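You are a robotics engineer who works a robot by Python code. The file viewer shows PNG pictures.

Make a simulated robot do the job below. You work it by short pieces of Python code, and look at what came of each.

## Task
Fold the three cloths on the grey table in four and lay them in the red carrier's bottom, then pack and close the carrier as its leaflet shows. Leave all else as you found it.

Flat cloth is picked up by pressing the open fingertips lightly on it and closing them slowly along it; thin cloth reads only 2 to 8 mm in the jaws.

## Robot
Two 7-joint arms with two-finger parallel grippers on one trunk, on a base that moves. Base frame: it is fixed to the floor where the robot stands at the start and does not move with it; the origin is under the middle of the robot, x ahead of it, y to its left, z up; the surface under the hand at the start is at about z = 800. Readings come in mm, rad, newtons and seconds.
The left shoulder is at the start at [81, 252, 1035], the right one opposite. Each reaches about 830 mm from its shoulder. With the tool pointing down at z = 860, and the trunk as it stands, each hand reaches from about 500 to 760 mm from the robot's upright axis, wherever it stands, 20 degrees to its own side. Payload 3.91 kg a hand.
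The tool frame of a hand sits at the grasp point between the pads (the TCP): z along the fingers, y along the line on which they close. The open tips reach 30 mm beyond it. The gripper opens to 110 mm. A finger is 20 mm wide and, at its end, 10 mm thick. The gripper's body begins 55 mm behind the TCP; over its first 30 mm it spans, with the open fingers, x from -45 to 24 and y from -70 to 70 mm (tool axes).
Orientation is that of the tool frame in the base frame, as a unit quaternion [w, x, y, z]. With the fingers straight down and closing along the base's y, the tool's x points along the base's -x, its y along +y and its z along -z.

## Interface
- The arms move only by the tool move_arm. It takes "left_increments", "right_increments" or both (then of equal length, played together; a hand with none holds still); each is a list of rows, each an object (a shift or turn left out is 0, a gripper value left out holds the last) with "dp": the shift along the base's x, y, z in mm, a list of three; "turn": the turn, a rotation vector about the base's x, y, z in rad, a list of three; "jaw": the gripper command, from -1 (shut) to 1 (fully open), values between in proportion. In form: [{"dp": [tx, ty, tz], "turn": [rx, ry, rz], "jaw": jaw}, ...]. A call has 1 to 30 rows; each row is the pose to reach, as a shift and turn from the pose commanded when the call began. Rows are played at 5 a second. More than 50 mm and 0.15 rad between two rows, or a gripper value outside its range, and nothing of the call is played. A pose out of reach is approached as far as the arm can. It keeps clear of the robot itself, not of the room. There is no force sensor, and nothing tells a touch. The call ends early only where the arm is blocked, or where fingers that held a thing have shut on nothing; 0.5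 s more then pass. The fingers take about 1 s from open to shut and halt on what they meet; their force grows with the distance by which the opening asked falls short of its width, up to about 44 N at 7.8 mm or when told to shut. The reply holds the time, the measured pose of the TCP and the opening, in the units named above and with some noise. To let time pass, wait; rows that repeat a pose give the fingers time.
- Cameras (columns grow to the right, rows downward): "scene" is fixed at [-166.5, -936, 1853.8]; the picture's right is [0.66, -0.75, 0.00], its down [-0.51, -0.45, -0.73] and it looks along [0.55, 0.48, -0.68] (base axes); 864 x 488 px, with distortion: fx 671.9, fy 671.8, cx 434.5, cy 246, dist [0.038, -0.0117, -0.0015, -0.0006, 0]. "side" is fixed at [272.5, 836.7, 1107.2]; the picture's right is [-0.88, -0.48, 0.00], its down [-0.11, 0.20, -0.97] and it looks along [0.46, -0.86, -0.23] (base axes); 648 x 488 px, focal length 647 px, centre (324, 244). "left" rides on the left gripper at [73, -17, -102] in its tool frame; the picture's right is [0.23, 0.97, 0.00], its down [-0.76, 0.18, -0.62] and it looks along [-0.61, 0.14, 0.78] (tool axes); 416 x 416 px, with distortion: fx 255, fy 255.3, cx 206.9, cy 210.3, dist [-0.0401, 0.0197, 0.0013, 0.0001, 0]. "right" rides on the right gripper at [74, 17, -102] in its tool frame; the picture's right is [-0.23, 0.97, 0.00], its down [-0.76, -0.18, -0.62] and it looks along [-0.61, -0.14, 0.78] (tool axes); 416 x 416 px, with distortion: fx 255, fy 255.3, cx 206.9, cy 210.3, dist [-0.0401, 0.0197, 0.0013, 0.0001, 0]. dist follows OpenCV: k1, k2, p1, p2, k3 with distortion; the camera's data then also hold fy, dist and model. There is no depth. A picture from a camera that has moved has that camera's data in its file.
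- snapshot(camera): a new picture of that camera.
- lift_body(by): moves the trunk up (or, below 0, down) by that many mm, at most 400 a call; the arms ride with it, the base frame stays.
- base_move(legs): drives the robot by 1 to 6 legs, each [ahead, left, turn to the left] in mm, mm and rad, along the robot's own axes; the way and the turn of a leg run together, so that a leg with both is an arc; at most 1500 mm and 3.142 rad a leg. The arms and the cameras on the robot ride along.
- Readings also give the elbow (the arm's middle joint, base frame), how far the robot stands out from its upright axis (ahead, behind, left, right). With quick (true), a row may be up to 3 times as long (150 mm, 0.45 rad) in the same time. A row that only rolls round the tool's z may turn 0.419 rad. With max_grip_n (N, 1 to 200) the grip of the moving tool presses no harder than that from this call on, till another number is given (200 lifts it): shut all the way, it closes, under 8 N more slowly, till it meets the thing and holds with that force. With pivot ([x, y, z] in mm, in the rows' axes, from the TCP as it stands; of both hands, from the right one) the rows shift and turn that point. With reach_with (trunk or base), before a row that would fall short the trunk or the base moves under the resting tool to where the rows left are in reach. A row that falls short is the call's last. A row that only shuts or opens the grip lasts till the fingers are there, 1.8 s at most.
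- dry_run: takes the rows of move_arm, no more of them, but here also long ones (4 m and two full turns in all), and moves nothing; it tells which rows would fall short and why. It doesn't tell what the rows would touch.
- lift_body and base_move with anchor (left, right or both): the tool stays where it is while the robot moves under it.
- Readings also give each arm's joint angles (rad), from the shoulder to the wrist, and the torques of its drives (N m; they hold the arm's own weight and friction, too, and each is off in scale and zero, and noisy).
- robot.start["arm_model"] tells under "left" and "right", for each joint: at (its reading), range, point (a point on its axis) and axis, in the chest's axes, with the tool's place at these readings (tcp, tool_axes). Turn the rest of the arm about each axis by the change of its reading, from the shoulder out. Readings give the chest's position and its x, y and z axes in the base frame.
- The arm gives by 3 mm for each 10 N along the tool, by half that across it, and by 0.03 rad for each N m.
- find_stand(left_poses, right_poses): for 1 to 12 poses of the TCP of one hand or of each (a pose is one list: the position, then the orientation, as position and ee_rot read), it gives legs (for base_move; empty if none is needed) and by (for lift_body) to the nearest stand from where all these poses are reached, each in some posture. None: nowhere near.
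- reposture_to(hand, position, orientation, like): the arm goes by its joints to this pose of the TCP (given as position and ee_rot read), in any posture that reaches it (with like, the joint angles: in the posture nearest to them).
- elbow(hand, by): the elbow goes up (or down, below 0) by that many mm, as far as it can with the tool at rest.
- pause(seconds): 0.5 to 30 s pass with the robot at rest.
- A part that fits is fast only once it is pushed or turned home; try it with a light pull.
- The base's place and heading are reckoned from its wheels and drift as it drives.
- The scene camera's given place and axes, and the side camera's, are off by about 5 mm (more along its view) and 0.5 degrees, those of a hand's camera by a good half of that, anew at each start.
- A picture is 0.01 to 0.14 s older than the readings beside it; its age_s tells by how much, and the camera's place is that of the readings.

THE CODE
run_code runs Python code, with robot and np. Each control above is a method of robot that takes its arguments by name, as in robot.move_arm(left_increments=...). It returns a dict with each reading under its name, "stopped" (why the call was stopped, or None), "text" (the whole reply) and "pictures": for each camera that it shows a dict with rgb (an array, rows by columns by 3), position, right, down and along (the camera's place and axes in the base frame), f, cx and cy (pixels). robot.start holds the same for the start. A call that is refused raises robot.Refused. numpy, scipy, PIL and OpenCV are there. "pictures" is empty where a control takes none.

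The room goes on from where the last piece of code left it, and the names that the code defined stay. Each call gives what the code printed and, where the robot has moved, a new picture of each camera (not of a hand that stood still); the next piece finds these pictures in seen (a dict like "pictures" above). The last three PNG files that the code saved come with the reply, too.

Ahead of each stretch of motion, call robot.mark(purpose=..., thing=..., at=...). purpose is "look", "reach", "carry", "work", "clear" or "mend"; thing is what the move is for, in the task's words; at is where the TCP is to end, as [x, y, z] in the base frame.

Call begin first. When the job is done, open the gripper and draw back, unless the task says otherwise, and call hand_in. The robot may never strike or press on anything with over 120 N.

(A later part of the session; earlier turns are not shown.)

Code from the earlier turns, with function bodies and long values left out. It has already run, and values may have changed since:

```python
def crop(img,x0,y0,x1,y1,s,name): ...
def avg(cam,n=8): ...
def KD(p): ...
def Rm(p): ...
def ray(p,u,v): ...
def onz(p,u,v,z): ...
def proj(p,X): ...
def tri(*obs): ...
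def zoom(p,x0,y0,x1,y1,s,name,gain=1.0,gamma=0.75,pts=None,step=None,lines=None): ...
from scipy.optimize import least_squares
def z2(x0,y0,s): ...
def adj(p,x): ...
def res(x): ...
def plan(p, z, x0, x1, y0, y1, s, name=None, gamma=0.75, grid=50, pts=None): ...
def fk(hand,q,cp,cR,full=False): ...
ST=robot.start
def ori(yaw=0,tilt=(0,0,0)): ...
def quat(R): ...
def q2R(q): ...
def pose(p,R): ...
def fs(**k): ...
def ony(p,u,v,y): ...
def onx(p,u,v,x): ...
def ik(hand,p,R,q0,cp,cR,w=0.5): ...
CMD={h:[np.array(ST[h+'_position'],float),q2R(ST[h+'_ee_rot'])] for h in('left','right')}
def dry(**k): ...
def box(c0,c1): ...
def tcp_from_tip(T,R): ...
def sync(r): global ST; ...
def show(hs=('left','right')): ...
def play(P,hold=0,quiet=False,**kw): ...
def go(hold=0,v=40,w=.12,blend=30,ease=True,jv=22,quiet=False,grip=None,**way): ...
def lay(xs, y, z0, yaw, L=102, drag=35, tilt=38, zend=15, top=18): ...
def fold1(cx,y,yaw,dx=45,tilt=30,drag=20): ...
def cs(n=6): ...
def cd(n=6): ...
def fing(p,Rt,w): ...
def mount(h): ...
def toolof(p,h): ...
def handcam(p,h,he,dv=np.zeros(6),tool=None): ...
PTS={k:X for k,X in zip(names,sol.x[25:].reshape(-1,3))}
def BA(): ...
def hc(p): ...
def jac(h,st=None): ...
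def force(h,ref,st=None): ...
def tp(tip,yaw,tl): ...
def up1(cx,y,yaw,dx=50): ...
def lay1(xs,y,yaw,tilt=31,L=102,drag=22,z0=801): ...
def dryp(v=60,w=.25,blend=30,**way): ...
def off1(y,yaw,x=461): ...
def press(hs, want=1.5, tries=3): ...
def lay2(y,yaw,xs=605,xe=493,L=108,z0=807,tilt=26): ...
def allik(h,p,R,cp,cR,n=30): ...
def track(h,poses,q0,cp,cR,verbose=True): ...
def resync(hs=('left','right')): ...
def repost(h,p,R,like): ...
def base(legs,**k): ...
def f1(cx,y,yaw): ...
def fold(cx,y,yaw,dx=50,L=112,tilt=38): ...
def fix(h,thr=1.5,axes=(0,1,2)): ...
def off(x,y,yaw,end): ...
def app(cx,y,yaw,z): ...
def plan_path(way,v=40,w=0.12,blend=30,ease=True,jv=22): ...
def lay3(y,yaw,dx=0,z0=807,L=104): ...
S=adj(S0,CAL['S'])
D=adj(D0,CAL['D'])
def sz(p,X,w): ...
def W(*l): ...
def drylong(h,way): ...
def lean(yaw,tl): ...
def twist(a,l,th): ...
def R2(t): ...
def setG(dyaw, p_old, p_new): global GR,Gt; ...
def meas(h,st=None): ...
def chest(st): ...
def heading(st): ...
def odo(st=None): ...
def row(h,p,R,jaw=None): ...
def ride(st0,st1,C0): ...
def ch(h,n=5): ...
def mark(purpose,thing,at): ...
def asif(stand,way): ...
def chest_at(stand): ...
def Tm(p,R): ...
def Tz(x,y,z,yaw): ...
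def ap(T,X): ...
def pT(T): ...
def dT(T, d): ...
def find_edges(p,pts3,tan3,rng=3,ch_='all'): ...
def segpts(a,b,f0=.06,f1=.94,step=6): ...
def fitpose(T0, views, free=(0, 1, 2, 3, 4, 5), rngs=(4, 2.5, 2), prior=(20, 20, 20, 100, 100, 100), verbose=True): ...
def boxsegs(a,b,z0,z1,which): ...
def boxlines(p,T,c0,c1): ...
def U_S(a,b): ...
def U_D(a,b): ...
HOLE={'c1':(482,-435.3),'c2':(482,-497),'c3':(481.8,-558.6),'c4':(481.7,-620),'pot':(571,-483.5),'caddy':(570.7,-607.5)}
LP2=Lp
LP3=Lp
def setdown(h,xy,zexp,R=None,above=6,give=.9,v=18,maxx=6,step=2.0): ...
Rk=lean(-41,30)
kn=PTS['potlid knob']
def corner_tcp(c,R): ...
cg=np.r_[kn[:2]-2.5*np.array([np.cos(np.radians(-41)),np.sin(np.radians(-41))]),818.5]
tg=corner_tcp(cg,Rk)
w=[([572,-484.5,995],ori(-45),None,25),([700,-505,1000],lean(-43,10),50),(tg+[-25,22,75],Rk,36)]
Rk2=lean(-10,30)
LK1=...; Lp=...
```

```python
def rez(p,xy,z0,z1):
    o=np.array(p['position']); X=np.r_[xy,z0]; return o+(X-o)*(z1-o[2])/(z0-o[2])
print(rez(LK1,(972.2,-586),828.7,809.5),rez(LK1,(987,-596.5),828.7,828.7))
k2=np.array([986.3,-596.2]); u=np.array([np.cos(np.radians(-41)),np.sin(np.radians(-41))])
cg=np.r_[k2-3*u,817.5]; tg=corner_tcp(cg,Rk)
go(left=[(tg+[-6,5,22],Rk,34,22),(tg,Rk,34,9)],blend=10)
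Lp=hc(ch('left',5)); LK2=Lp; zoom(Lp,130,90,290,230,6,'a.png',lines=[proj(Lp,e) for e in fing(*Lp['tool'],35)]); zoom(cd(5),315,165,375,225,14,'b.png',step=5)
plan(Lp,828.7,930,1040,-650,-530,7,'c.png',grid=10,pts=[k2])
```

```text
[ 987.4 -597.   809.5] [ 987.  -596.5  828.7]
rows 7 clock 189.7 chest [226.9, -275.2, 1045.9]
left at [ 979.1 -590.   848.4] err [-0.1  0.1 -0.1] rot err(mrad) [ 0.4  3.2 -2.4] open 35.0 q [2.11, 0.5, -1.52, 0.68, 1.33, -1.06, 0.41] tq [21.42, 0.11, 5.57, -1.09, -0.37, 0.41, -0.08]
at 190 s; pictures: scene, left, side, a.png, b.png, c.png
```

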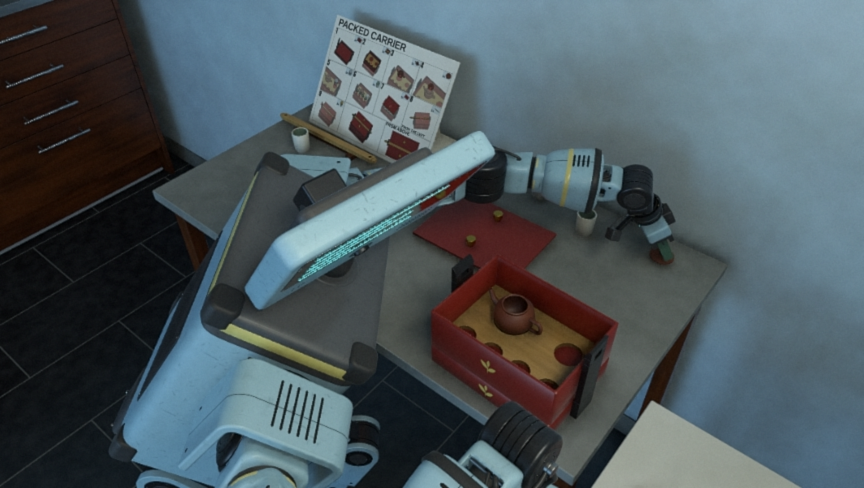

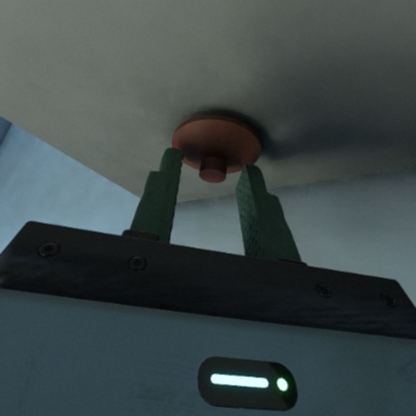

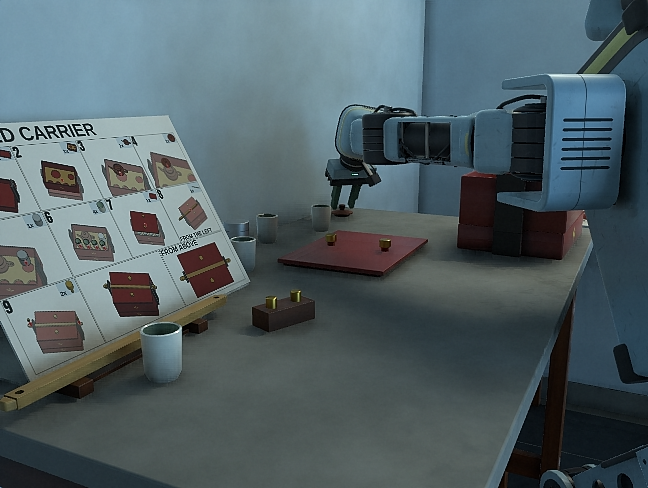

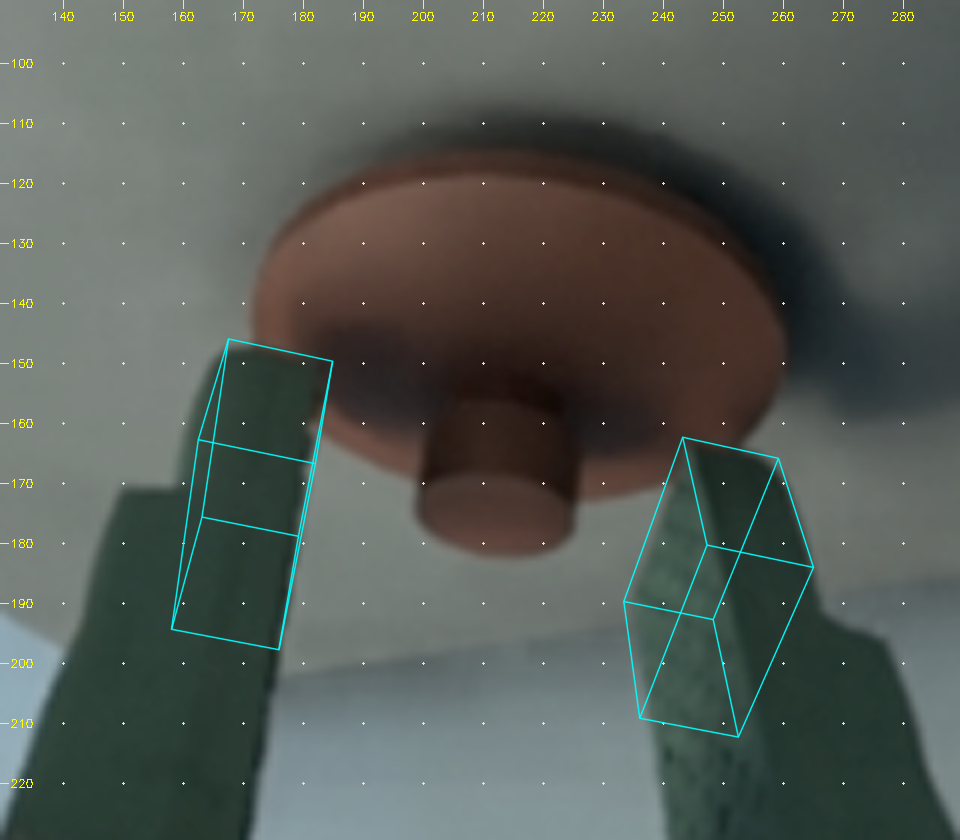

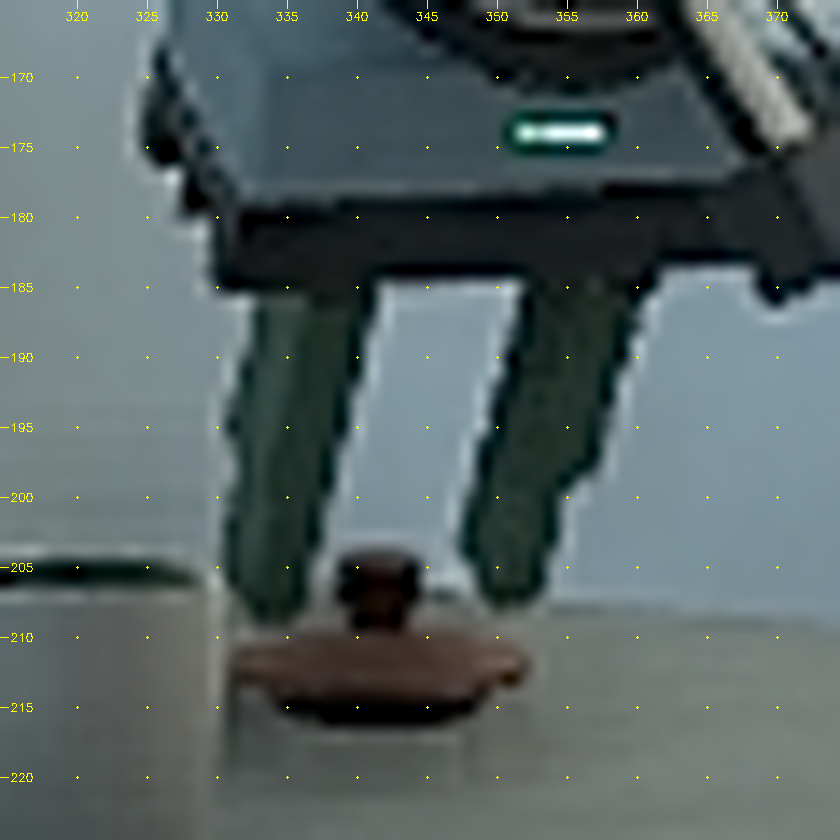

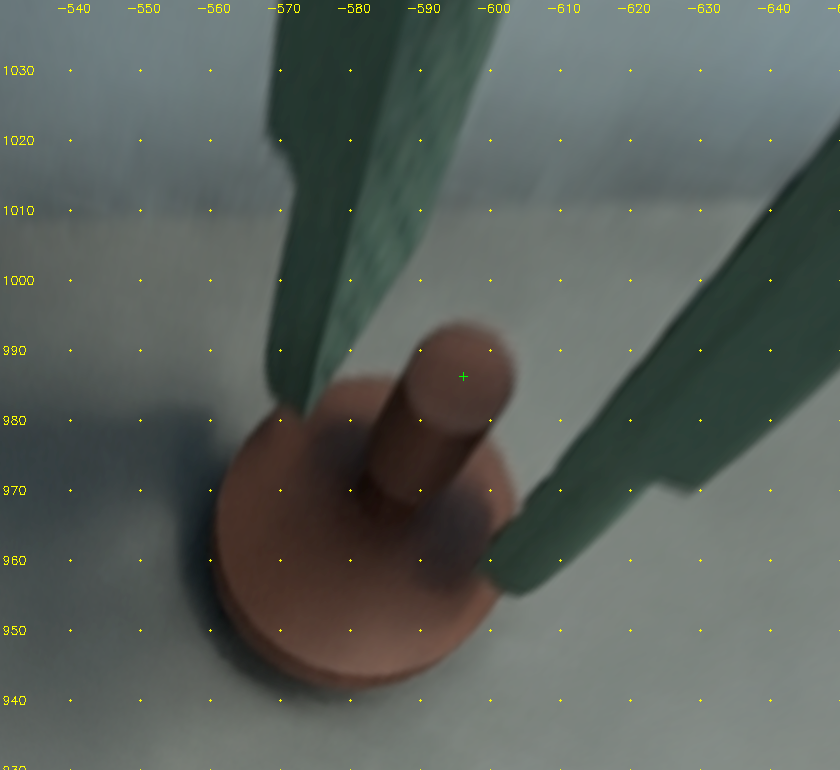

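```python
go(left=[(None,None,0)],jv=200,grip=15,hold=2)
Lp=hc(ch('left',5)); LK3=Lp
Tl=Tz(986.3,-595.8,800.6,0); TlRel=np.linalg.inv(Tm(*Lp['tool']))@Tl
def circ(r,z,c=(0,0),n=48): a=np.linspace(0,2*np.pi,n+1); return np.c_[c[0]+r*np.cos(a),c[1]+r*np.sin(a),np.full(n+1,float(z))]
zoom(Lp,130,90,290,230,6,'a.png',lines=[proj(Lp,ap(Tl,circ(26.3,9.5))),proj(Lp,ap(Tl,circ(26.3,6.5))),proj(Lp,ap(Tl,circ(7.7,28)))])
if ST['left_gripper_width']>10:
    Tgoal=Tz(571,-484.2,914.6-6.5+45,31); Th=Tgoal@np.linalg.inv(TlRel); print(pT(Th))
    mark('carry','teapot lid',Th[:3,3]-[0,0,45])
    go(left=[(tg+[-3,3,30],None,None,12),(tg+[-80,40,130],lean(-35,30)),([660,-490,1015],lean(-18,30)),(Th[:3,3],Th[:3,:3],None,25)],v=38,blend=40)
    Lp=hc(ch('left',6)); LK4=Lp; Tl=Tm(*Lp['tool'])@TlRel; print(pT(Tl))
    zoom(Lp,110,30,310,230,5,'b.png',lines=[proj(Lp,ap(Tl,circ(26.3,9.5))),proj(Lp,ap(Tl,circ(7.7,28))),proj(Lp,circ(25.7,914.4,(571,-484.2))),proj(Lp,circ(22,914.4,(571,-484.2)))],gain=1.3)
    plan(Lp,914.4,510,630,-545,-425,7,'c.png',grid=10,pts=[(571,-484.2)],gamma=.6)
```

```text
rows 3 clock 191.9 chest [226.9, -275.3, 1045.9]
left at [ 979.  -590.1  848.6] err [-0.2 -0.1  0.1] rot err(mrad) [ 0.4  3.2 -2.4] open 15.0 q [2.11, 0.5, -1.52, 0.68, 1.33, -1.06, 0.41] tq [21.11, 0.42, 5.66, -0.51, -0.34, 0.49, -0.12]
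([561.5, -483.2, 1000.9], [13.02, 149.64, -3.68])
rows 18 clock 195.9 chest [226.8, -275.2, 1045.8]
left at [ 561.9 -482.3 1000.6] err [ 0.4  0.9 -0.3] rot err(mrad) [ 1.8  2.3 -0.3] open 15.0 q [2.66, 0.44, -1.64, 2.09, 1.65, -1.83, 2.31] tq [12.52, 0.94, 7.7, -3.62, -0.58, -0.25, -0.17]
([570.1, -483.4, 952.8], [0.09, 0.19, 31.14])
at 196 s; pictures: scene, left, side, a.png, b.png, c.png
```

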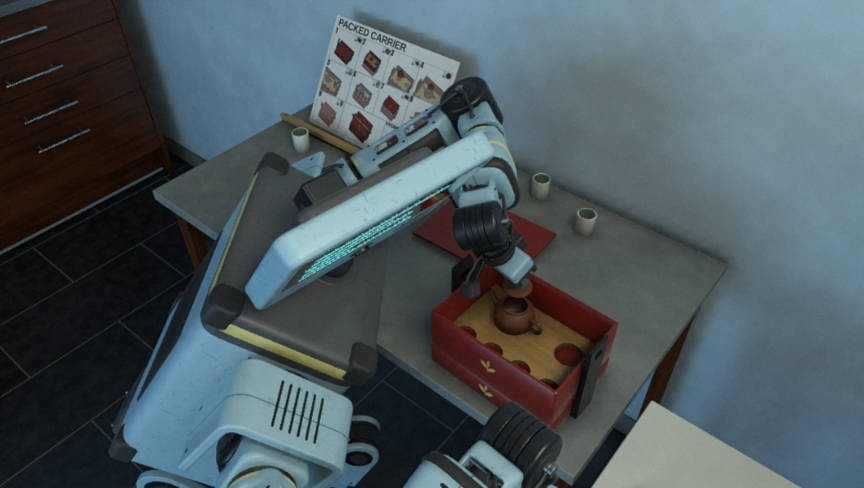

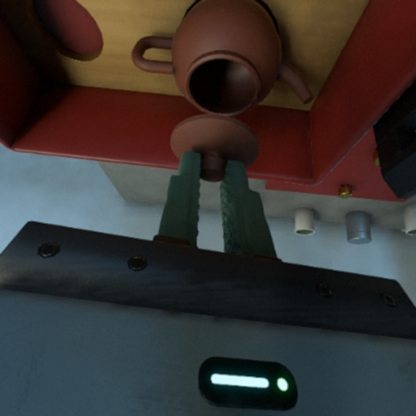

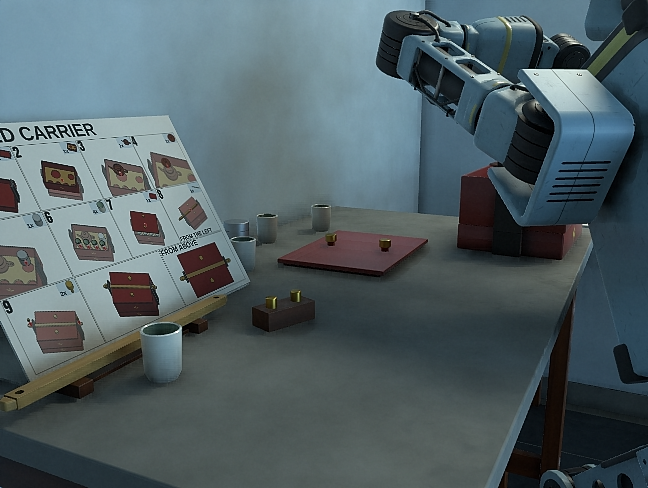

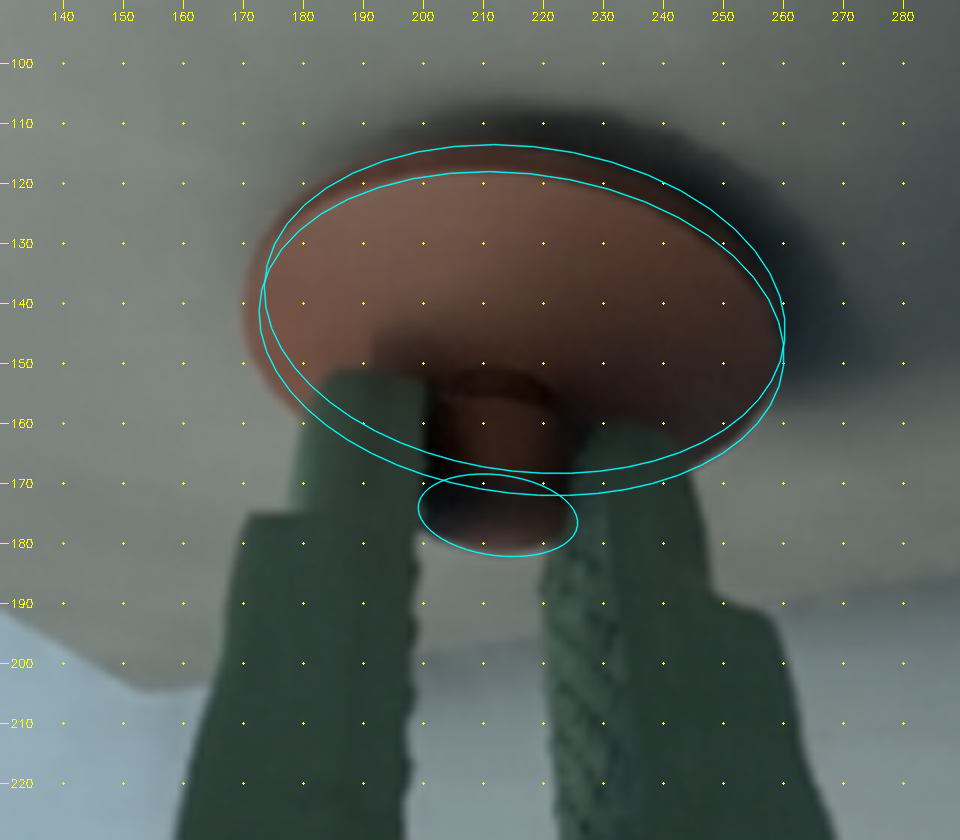

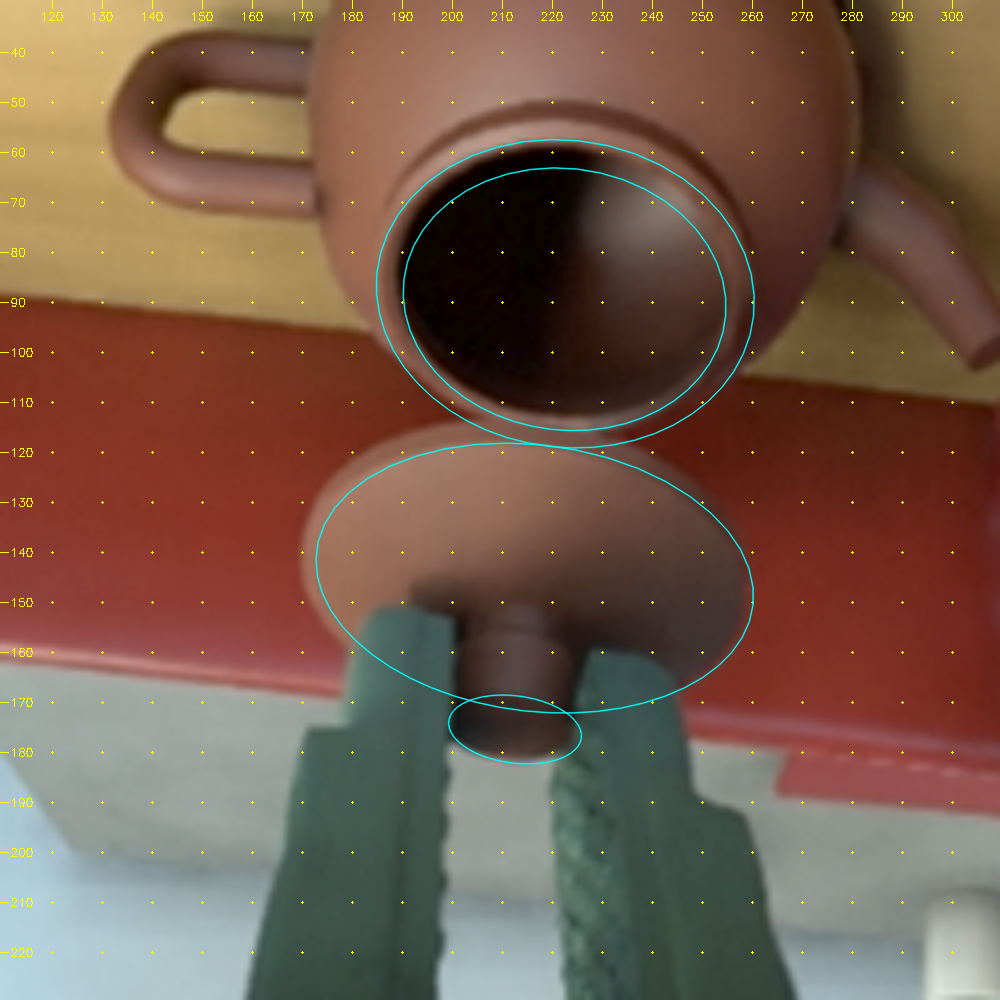

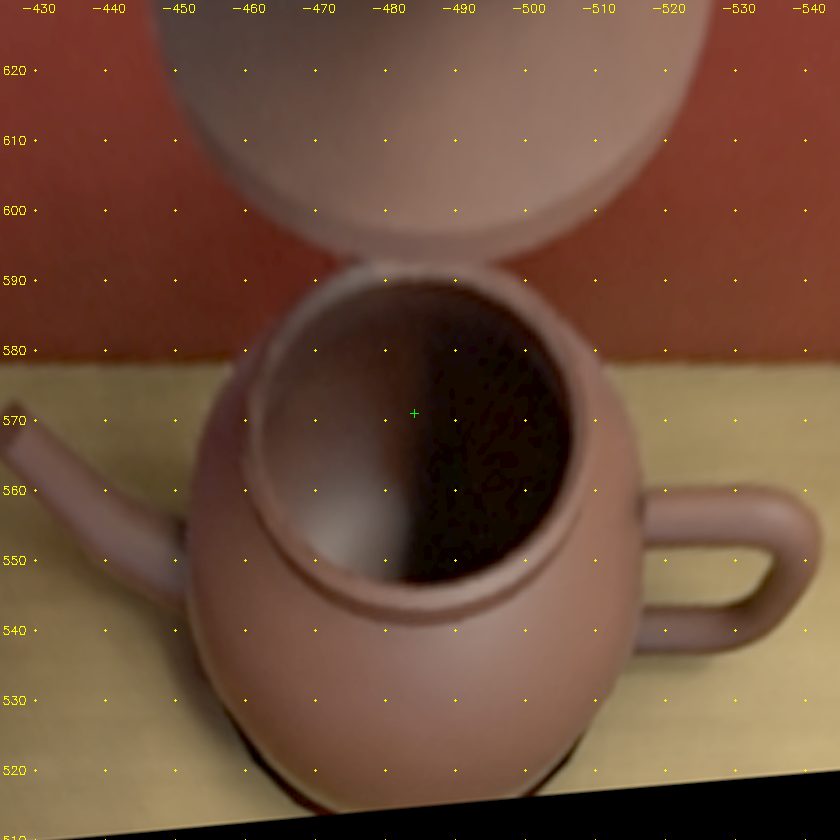

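```python
print(onz(S,514.3,303.9,914.4))
c=CMD['left'][0]; xy=(c[0]-.2,c[1]-.5)
zexp=c[2]-(952.8-(914.4-6.5))
print(xy,zexp)
setdown('left',xy,zexp,v=14,above=9,step=1.5,give=.7)
Lp=hc(ch('left',5)); LK5=Lp; zoom(Lp,110,30,310,230,5,'b.png',gain=1.3); zoom(cs(5),470,260,570,350,10,'a.png')
```

```text
[ 569.  -483.1  914.4]
(np.float64(561.2860246136064), np.float64(-483.6899749525954)) 956.0063012266032
z 955.0 err [0.6 0.3 0.2]
z 953.6 err [0.7 0.5 0.3]
z 953.4 err [0.7 0.4 1.6]
left at [ 562.  -483.3  953.4] err [0.7 0.4 1.6] rot err(mrad) [-0.1  2.5 -0.9] open 15.0 q [2.57, 0.43, -1.7, 2.14, 1.55, -1.79, 2.37] tq [12.07, 0.0, 6.7, -2.33, -0.41, -0.11, -0.08]
at 198 s; pictures: scene, left, side, b.png, a.png
```

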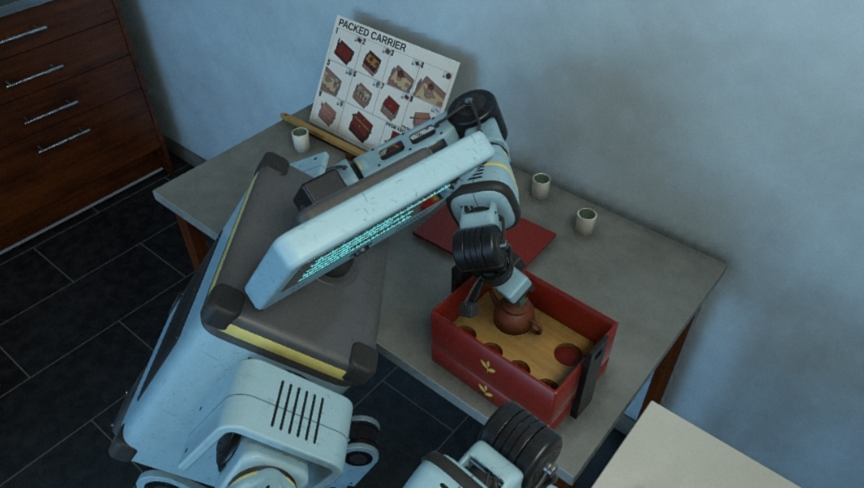

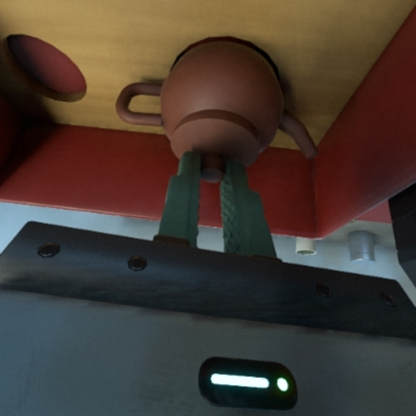

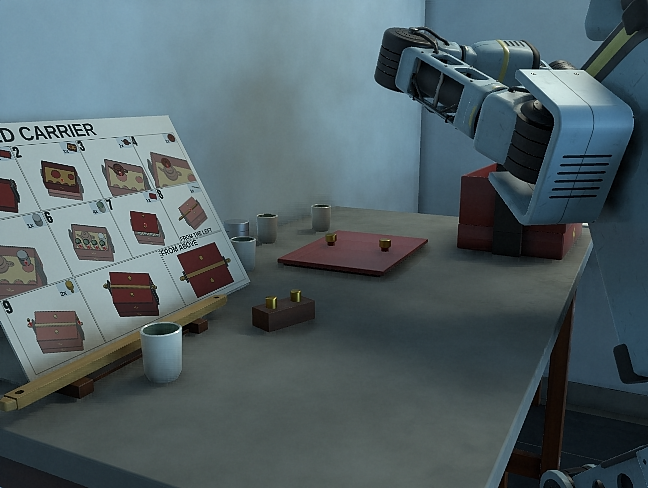

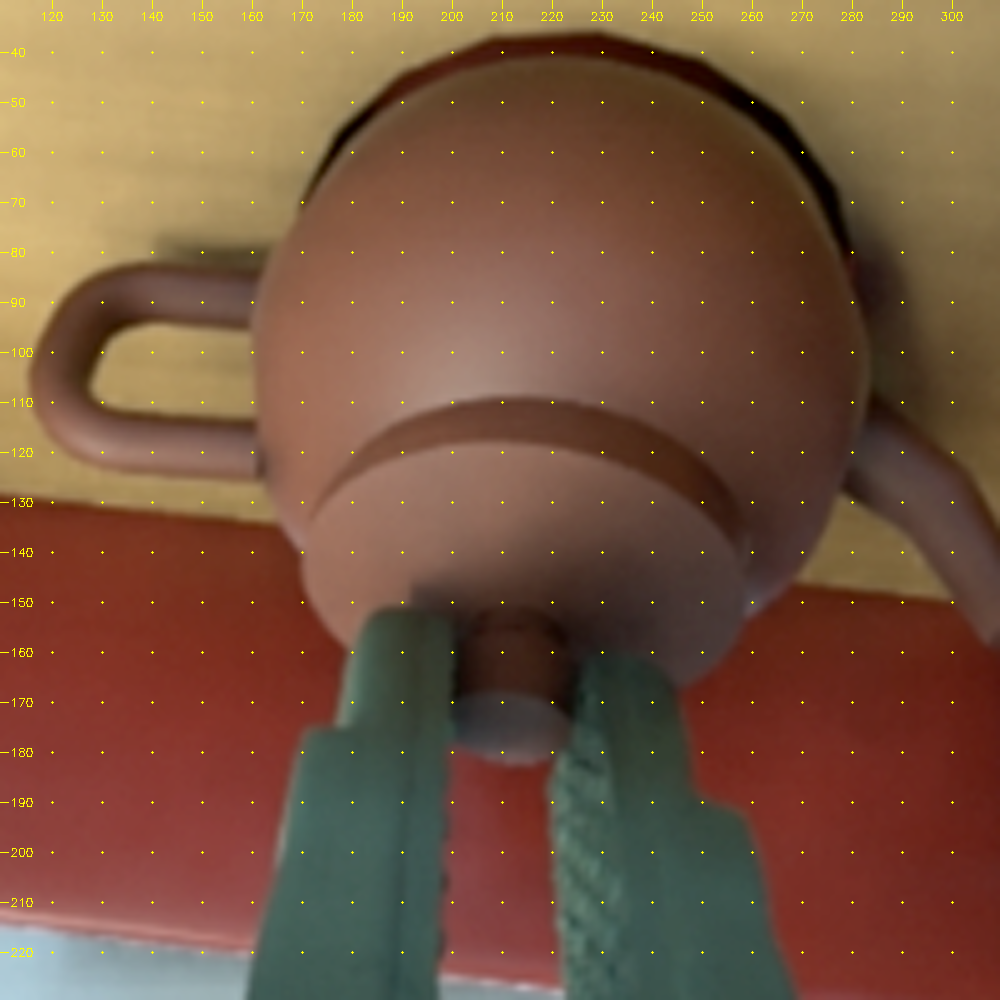

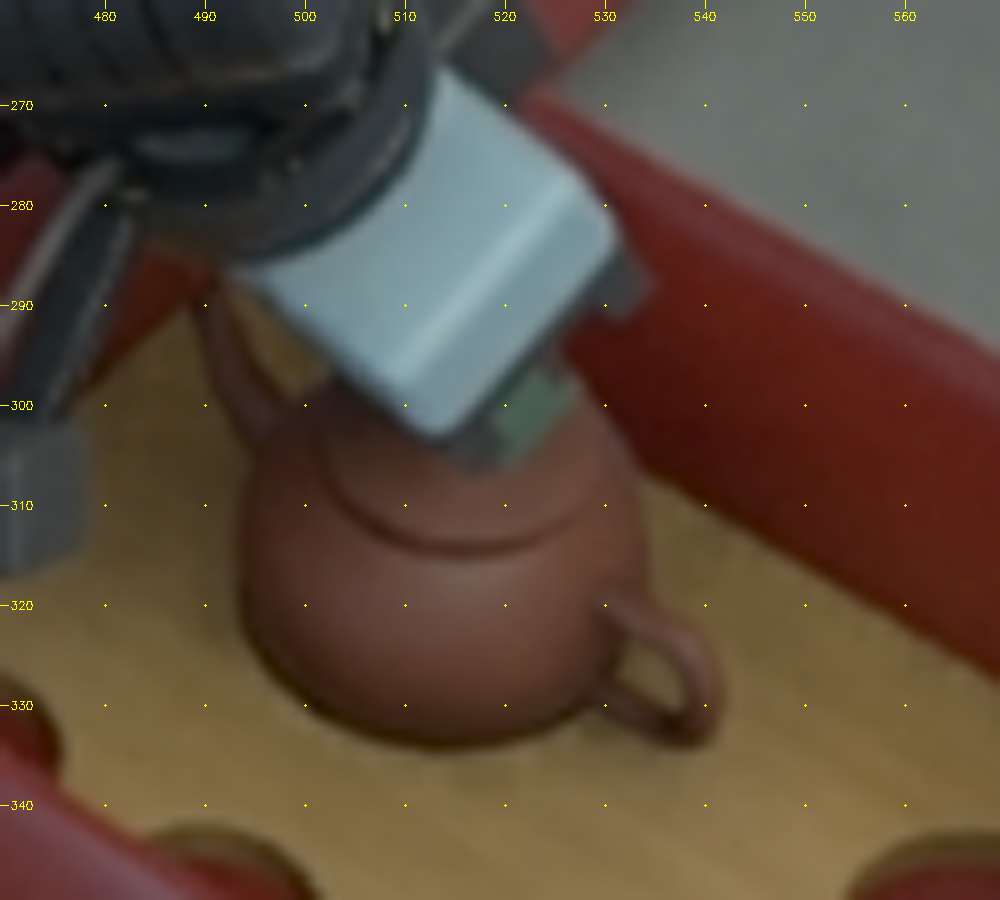

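```python
c=CMD['left'][0].copy(); Rc_=CMD['left'][1]; cy=PTS['caddy']
w=[(c+[-8,1,40],Rc_,None,18),([680,-450,1030],lean(-10,10),60),([900,-220,985],ori(-8),76),([975,-140,945],ori(-8),76)]
if dryp(v=40,left=w+[([982,-140,858],ori(-8)),([960,-160,950],ori(-15)),([700,-520,1020],ori(-75)),([570.7,-607.5,1015],ori(-90)),([570.7,-607.5,914],ori(-90))]):
    mark('clear','teapot lid',w[0][0])
    go(left=[(None,None,30)],jv=200,quiet=True)
    mark('reach','tea caddy',[979,-138,858])
    go(left=w,v=42,blend=50)
    Lp=hc(ch('left',6)); LC1=Lp
    plan(Lp,866.6,880,1060,-300,-20,4,'a.png',grid=20,pts=[cy,PTS['cupA'],PTS['cupB']]); zoom(cs(4),470,260,570,350,10,'c.png')
```

```text
dry 30 every row is in reach
rows 17 clock 202.8 chest [226.8, -275.1, 1046.9]
left at [ 974.8 -139.9  944.8] err [-0.2  0.1 -0.2] rot err(mrad) [-2.   0.1 -5.3] open 76.2 q [2.4, 1.46, -1.53, 1.3, 1.52, -1.84, 0.59] tq [7.61, -3.58, 7.52, -0.01, -0.22, 0.1, -0.06]
at 203 s; pictures: scene, left, side, a.png, c.png
```

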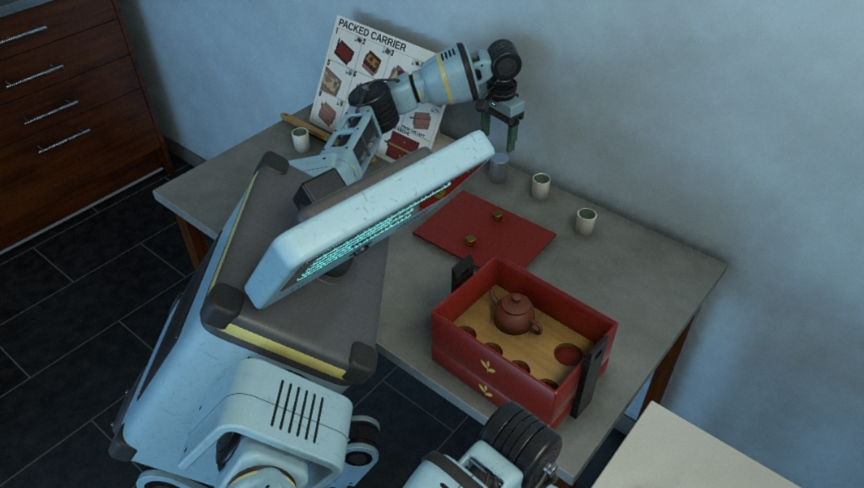

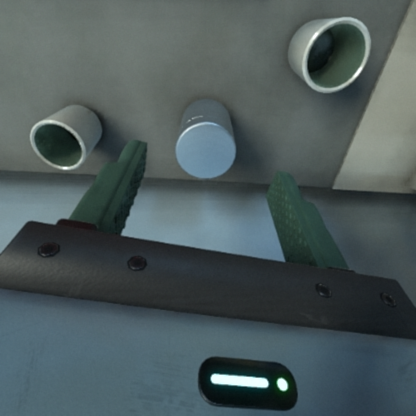

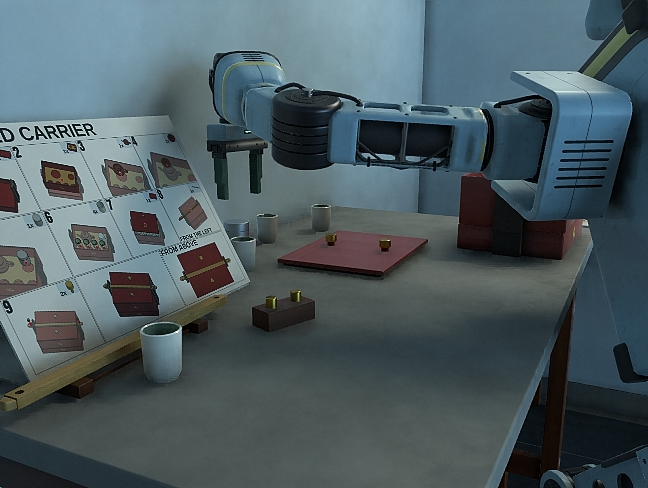

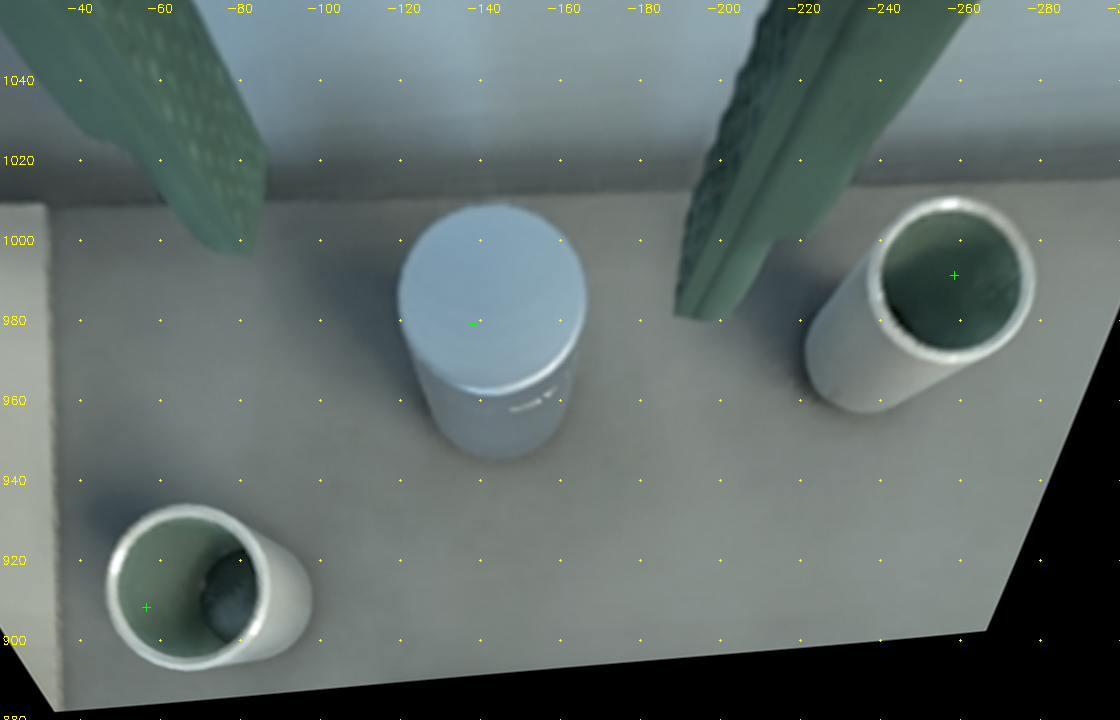

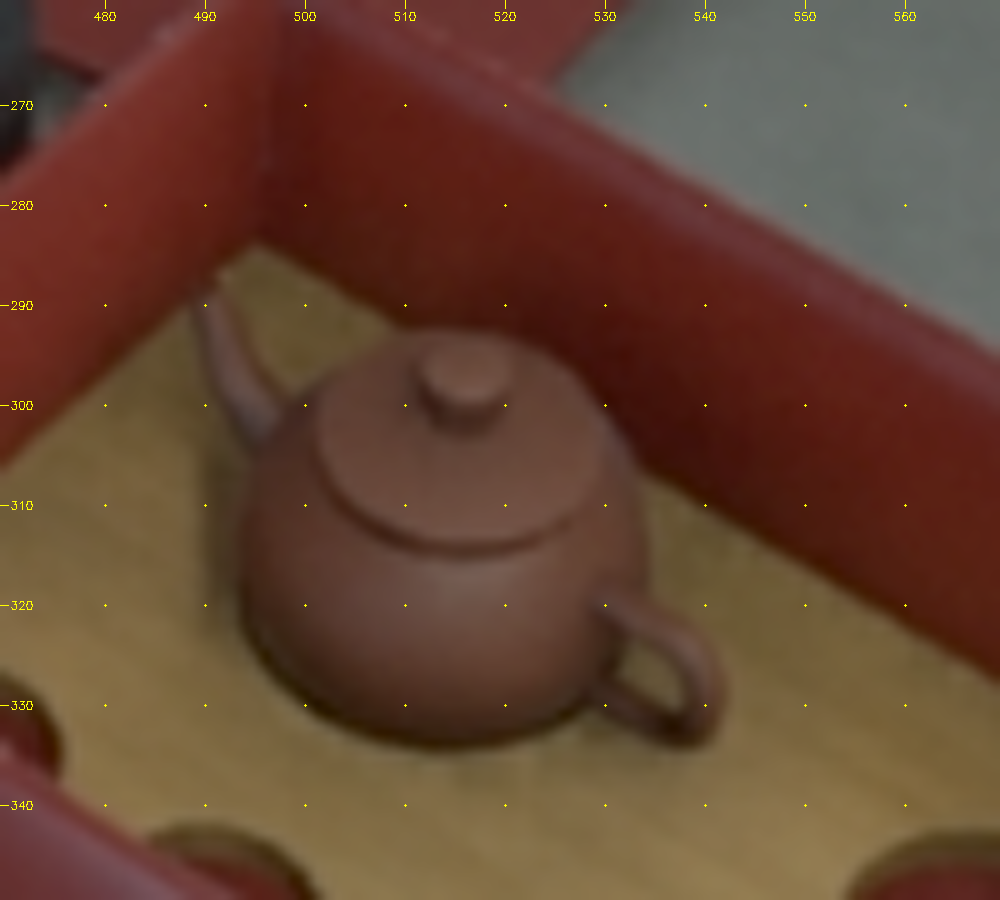

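```python
CUP={'A':rez(LC1,(913.5,-67),866.6,856.5)[:2],'B':rez(LC1,(990.3,-257.8),866.6,856.5)[:2]}; print(CUP)
pc=np.array([985.2,-143])
go(left=[([*pc,905],None,70,22),([*pc,858],None,70,16)],quiet=True); show(['left'])
go(left=[(None,None,0)],jv=200,grip=20,hold=2)
Lp=hc(ch('left',5)); LC2=Lp
def fitcirc(p,c,z,r,rngs=(3,2),arc=(0,360),freer=True,mode='all'):
    c=np.array(c,float)
    for rg in rngs:
        a=np.radians(np.arange(arc[0],arc[1],6.)); P_=np.c_[c[0]+r*np.cos(a),c[1]+r*np.sin(a),np.full(len(a),z)]
        e,n,ok=find_edges(p,P_,np.c_[-np.sin(a),np.cos(a),0*a],rg,mode)
        X=np.array([onz(p,*q,z)[:2] for q in e[ok]])
        s=least_squares(lambda x:np.r_[np.linalg.norm(X-x[:2],axis=1)-x[2],(x[2]-r)*(.3 if freer else 30)],[*c,r],loss='cauchy',f_scale=.3); c=s.x[:2]; r=s.x[2]
    return c,round(float(r),2),int(ok.sum()),round(float(np.median(np.abs(s.fun))),2)
print(fitcirc(Lp,pc,866.6,23.3),Lp['tool'][0])
plan(Lp,866.6,930,1040,-200,-80,6,'a.png',grid=10,pts=[Lp['tool'][0]])
if 40<ST['left_gripper_width']<52:
    mark('carry','tea caddy',[570.7,-607.5,914])
    go(left=[([*pc,890],None,None,14),([900,-260,975],ori(-30)),([690,-540,1025],ori(-80)),([600,-600,1025],ori(-90)),([570.5,-607.5,1005],ori(-90),None,22)],v=40,blend=50)
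    Lp=hc(ch('left',6)); LC3=Lp
    print('hole',fitcirc(Lp,HOLE['caddy'],868,26.2),'c3',fitcirc(Lp,HOLE['c3'],868,22.5),'c4',fitcirc(Lp,HOLE['c4'],868,22.5))
    print('caddy',fitcirc(Lp,Lp['tool'][0][:2],Lp['tool'][0][2]+8.6,23.3),Lp['tool'][0])
    plan(Lp,868,440,660,-690,-490,4,'b.png',grid=20,pts=list(HOLE.values()))
```

```text
{'A': array([914.4, -62.5]), 'B': array([ 995.4, -263.8])}
left at [ 985.4 -142.6  857.3] err [ 0.2  0.4 -0.7] rot err(mrad) [ 0.1  2.  -5.3] open 69.7 q [2.21, 1.46, -1.59, 1.29, 1.57, -1.6, 0.57] tq [7.96, 0.07, 8.3, -0.57, -0.1, 0.1, -0.16]
rows 3 clock 206.4 chest [226.8, -275.1, 1046.9]
left at [ 985.2 -142.5  857.3] err [ 0.   0.5 -0.7] rot err(mrad) [-2.   0.1 -5.3] open 47.3 q [2.21, 1.47, -1.59, 1.29, 1.57, -1.6, 0.57] tq [8.34, -0.23, 8.09, -0.76, -0.17, 0.02, -0.14]
(array([ 984.8, -142.9]), 23.57, 53, 0.18) [ 984.5 -142.6  857.6]
rows 21 clock 211.1 chest [226.8, -275.1, 1047.4]
left at [ 570.3 -607.7 1004.3] err [-0.2 -0.2 -0.7] rot err(mrad) [-2.9  2.8 -0.3] open 47.3 q [2.43, 0.27, -1.48, 1.39, 1.8, -1.77, 0.48] tq [18.02, 1.34, 8.45, -2.2, -0.12, 0.05, -0.16]
hole (array([ 572. , -607.7]), 26.17, 40, 0.06) c3 (array([ 482.9, -559.3]), 22.45, 43, 0.08) c4 (array([ 482.6, -620.7]), 22.36, 56, 0.07)
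caddy (array([ 570.2, -608.2]), 23.77, 51, 0.12) [ 570.4 -607.7 1004.6]
at 211 s; pictures: scene, left, side, a.png, b.png
```

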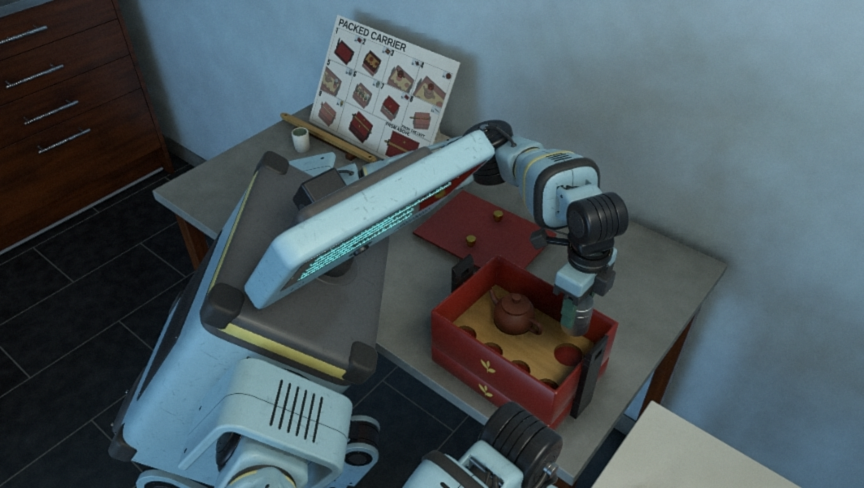

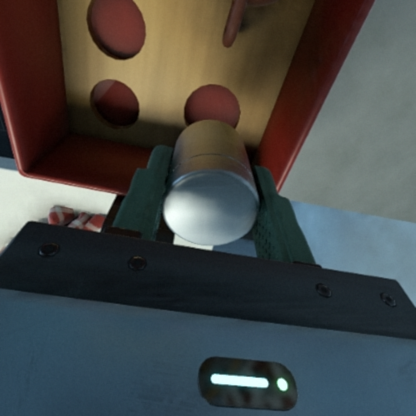

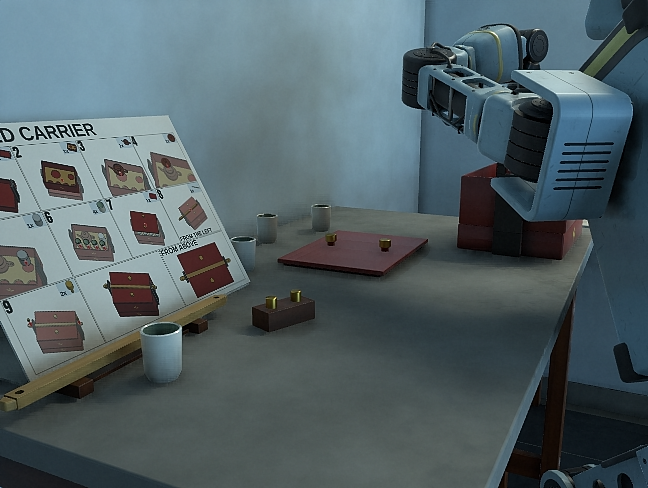

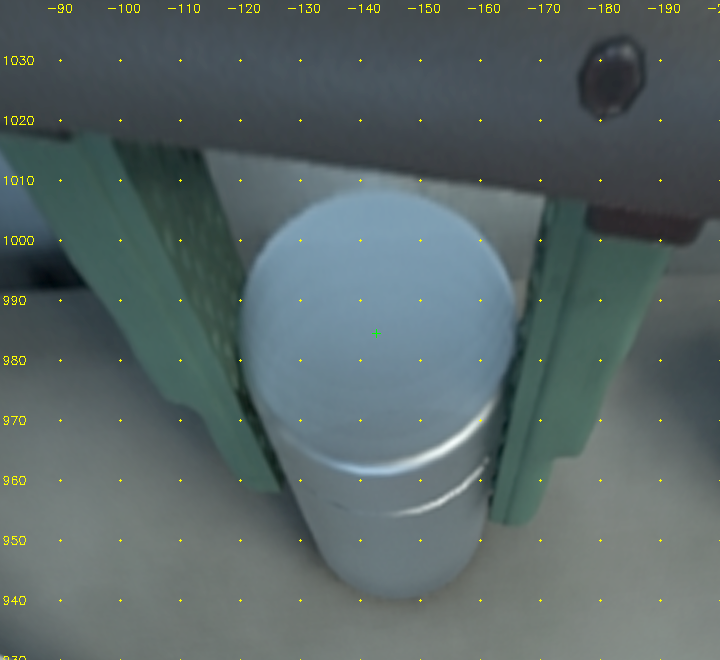

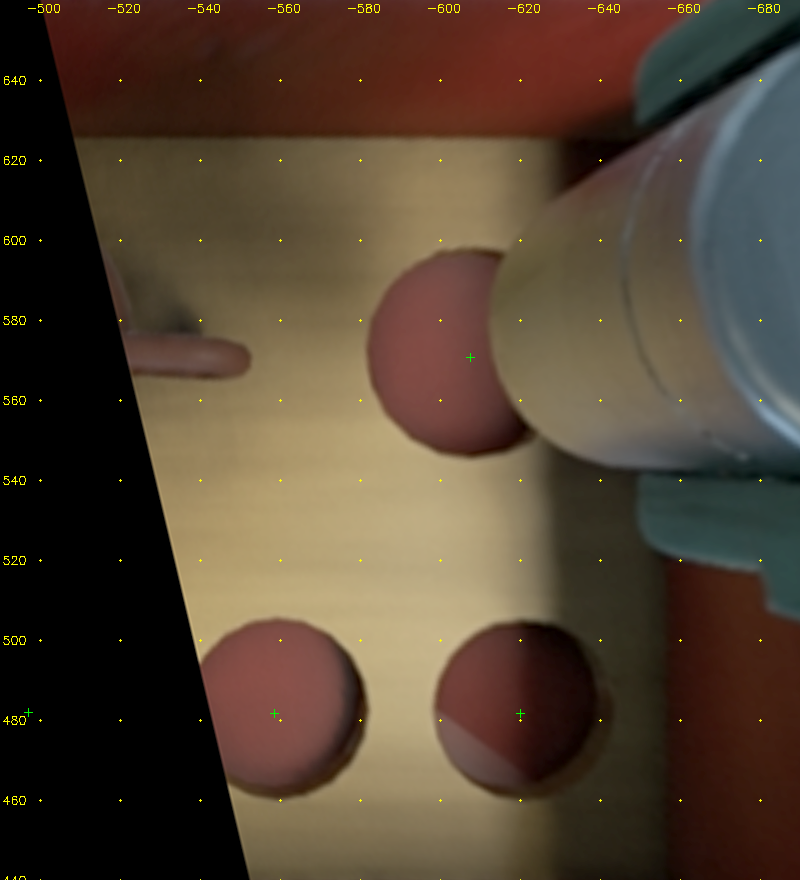

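```python
setdown('left',(571.9,-607.2),914.2,above=14,v=20)
Lp=hc(ch('left',4)); zoom(cs(5),500,290,620,400,9,'a.png')
```

```text
z 913.4 err [0.7 0.1 0.4]
z 913.4 err [0.7 0.1 2.4]
left at [ 572.6 -607.1  913.4] err [0.7 0.1 2.4] rot err(mrad) [-1.4  1.4 -0.3] open 47.3 q [2.32, 0.3, -1.59, 1.49, 1.72, -1.61, 0.51] tq [15.28, -0.06, 6.6, -2.08, -0.04, 0.15, -0.16]
at 214 s; pictures: scene, left, side, a.png
```

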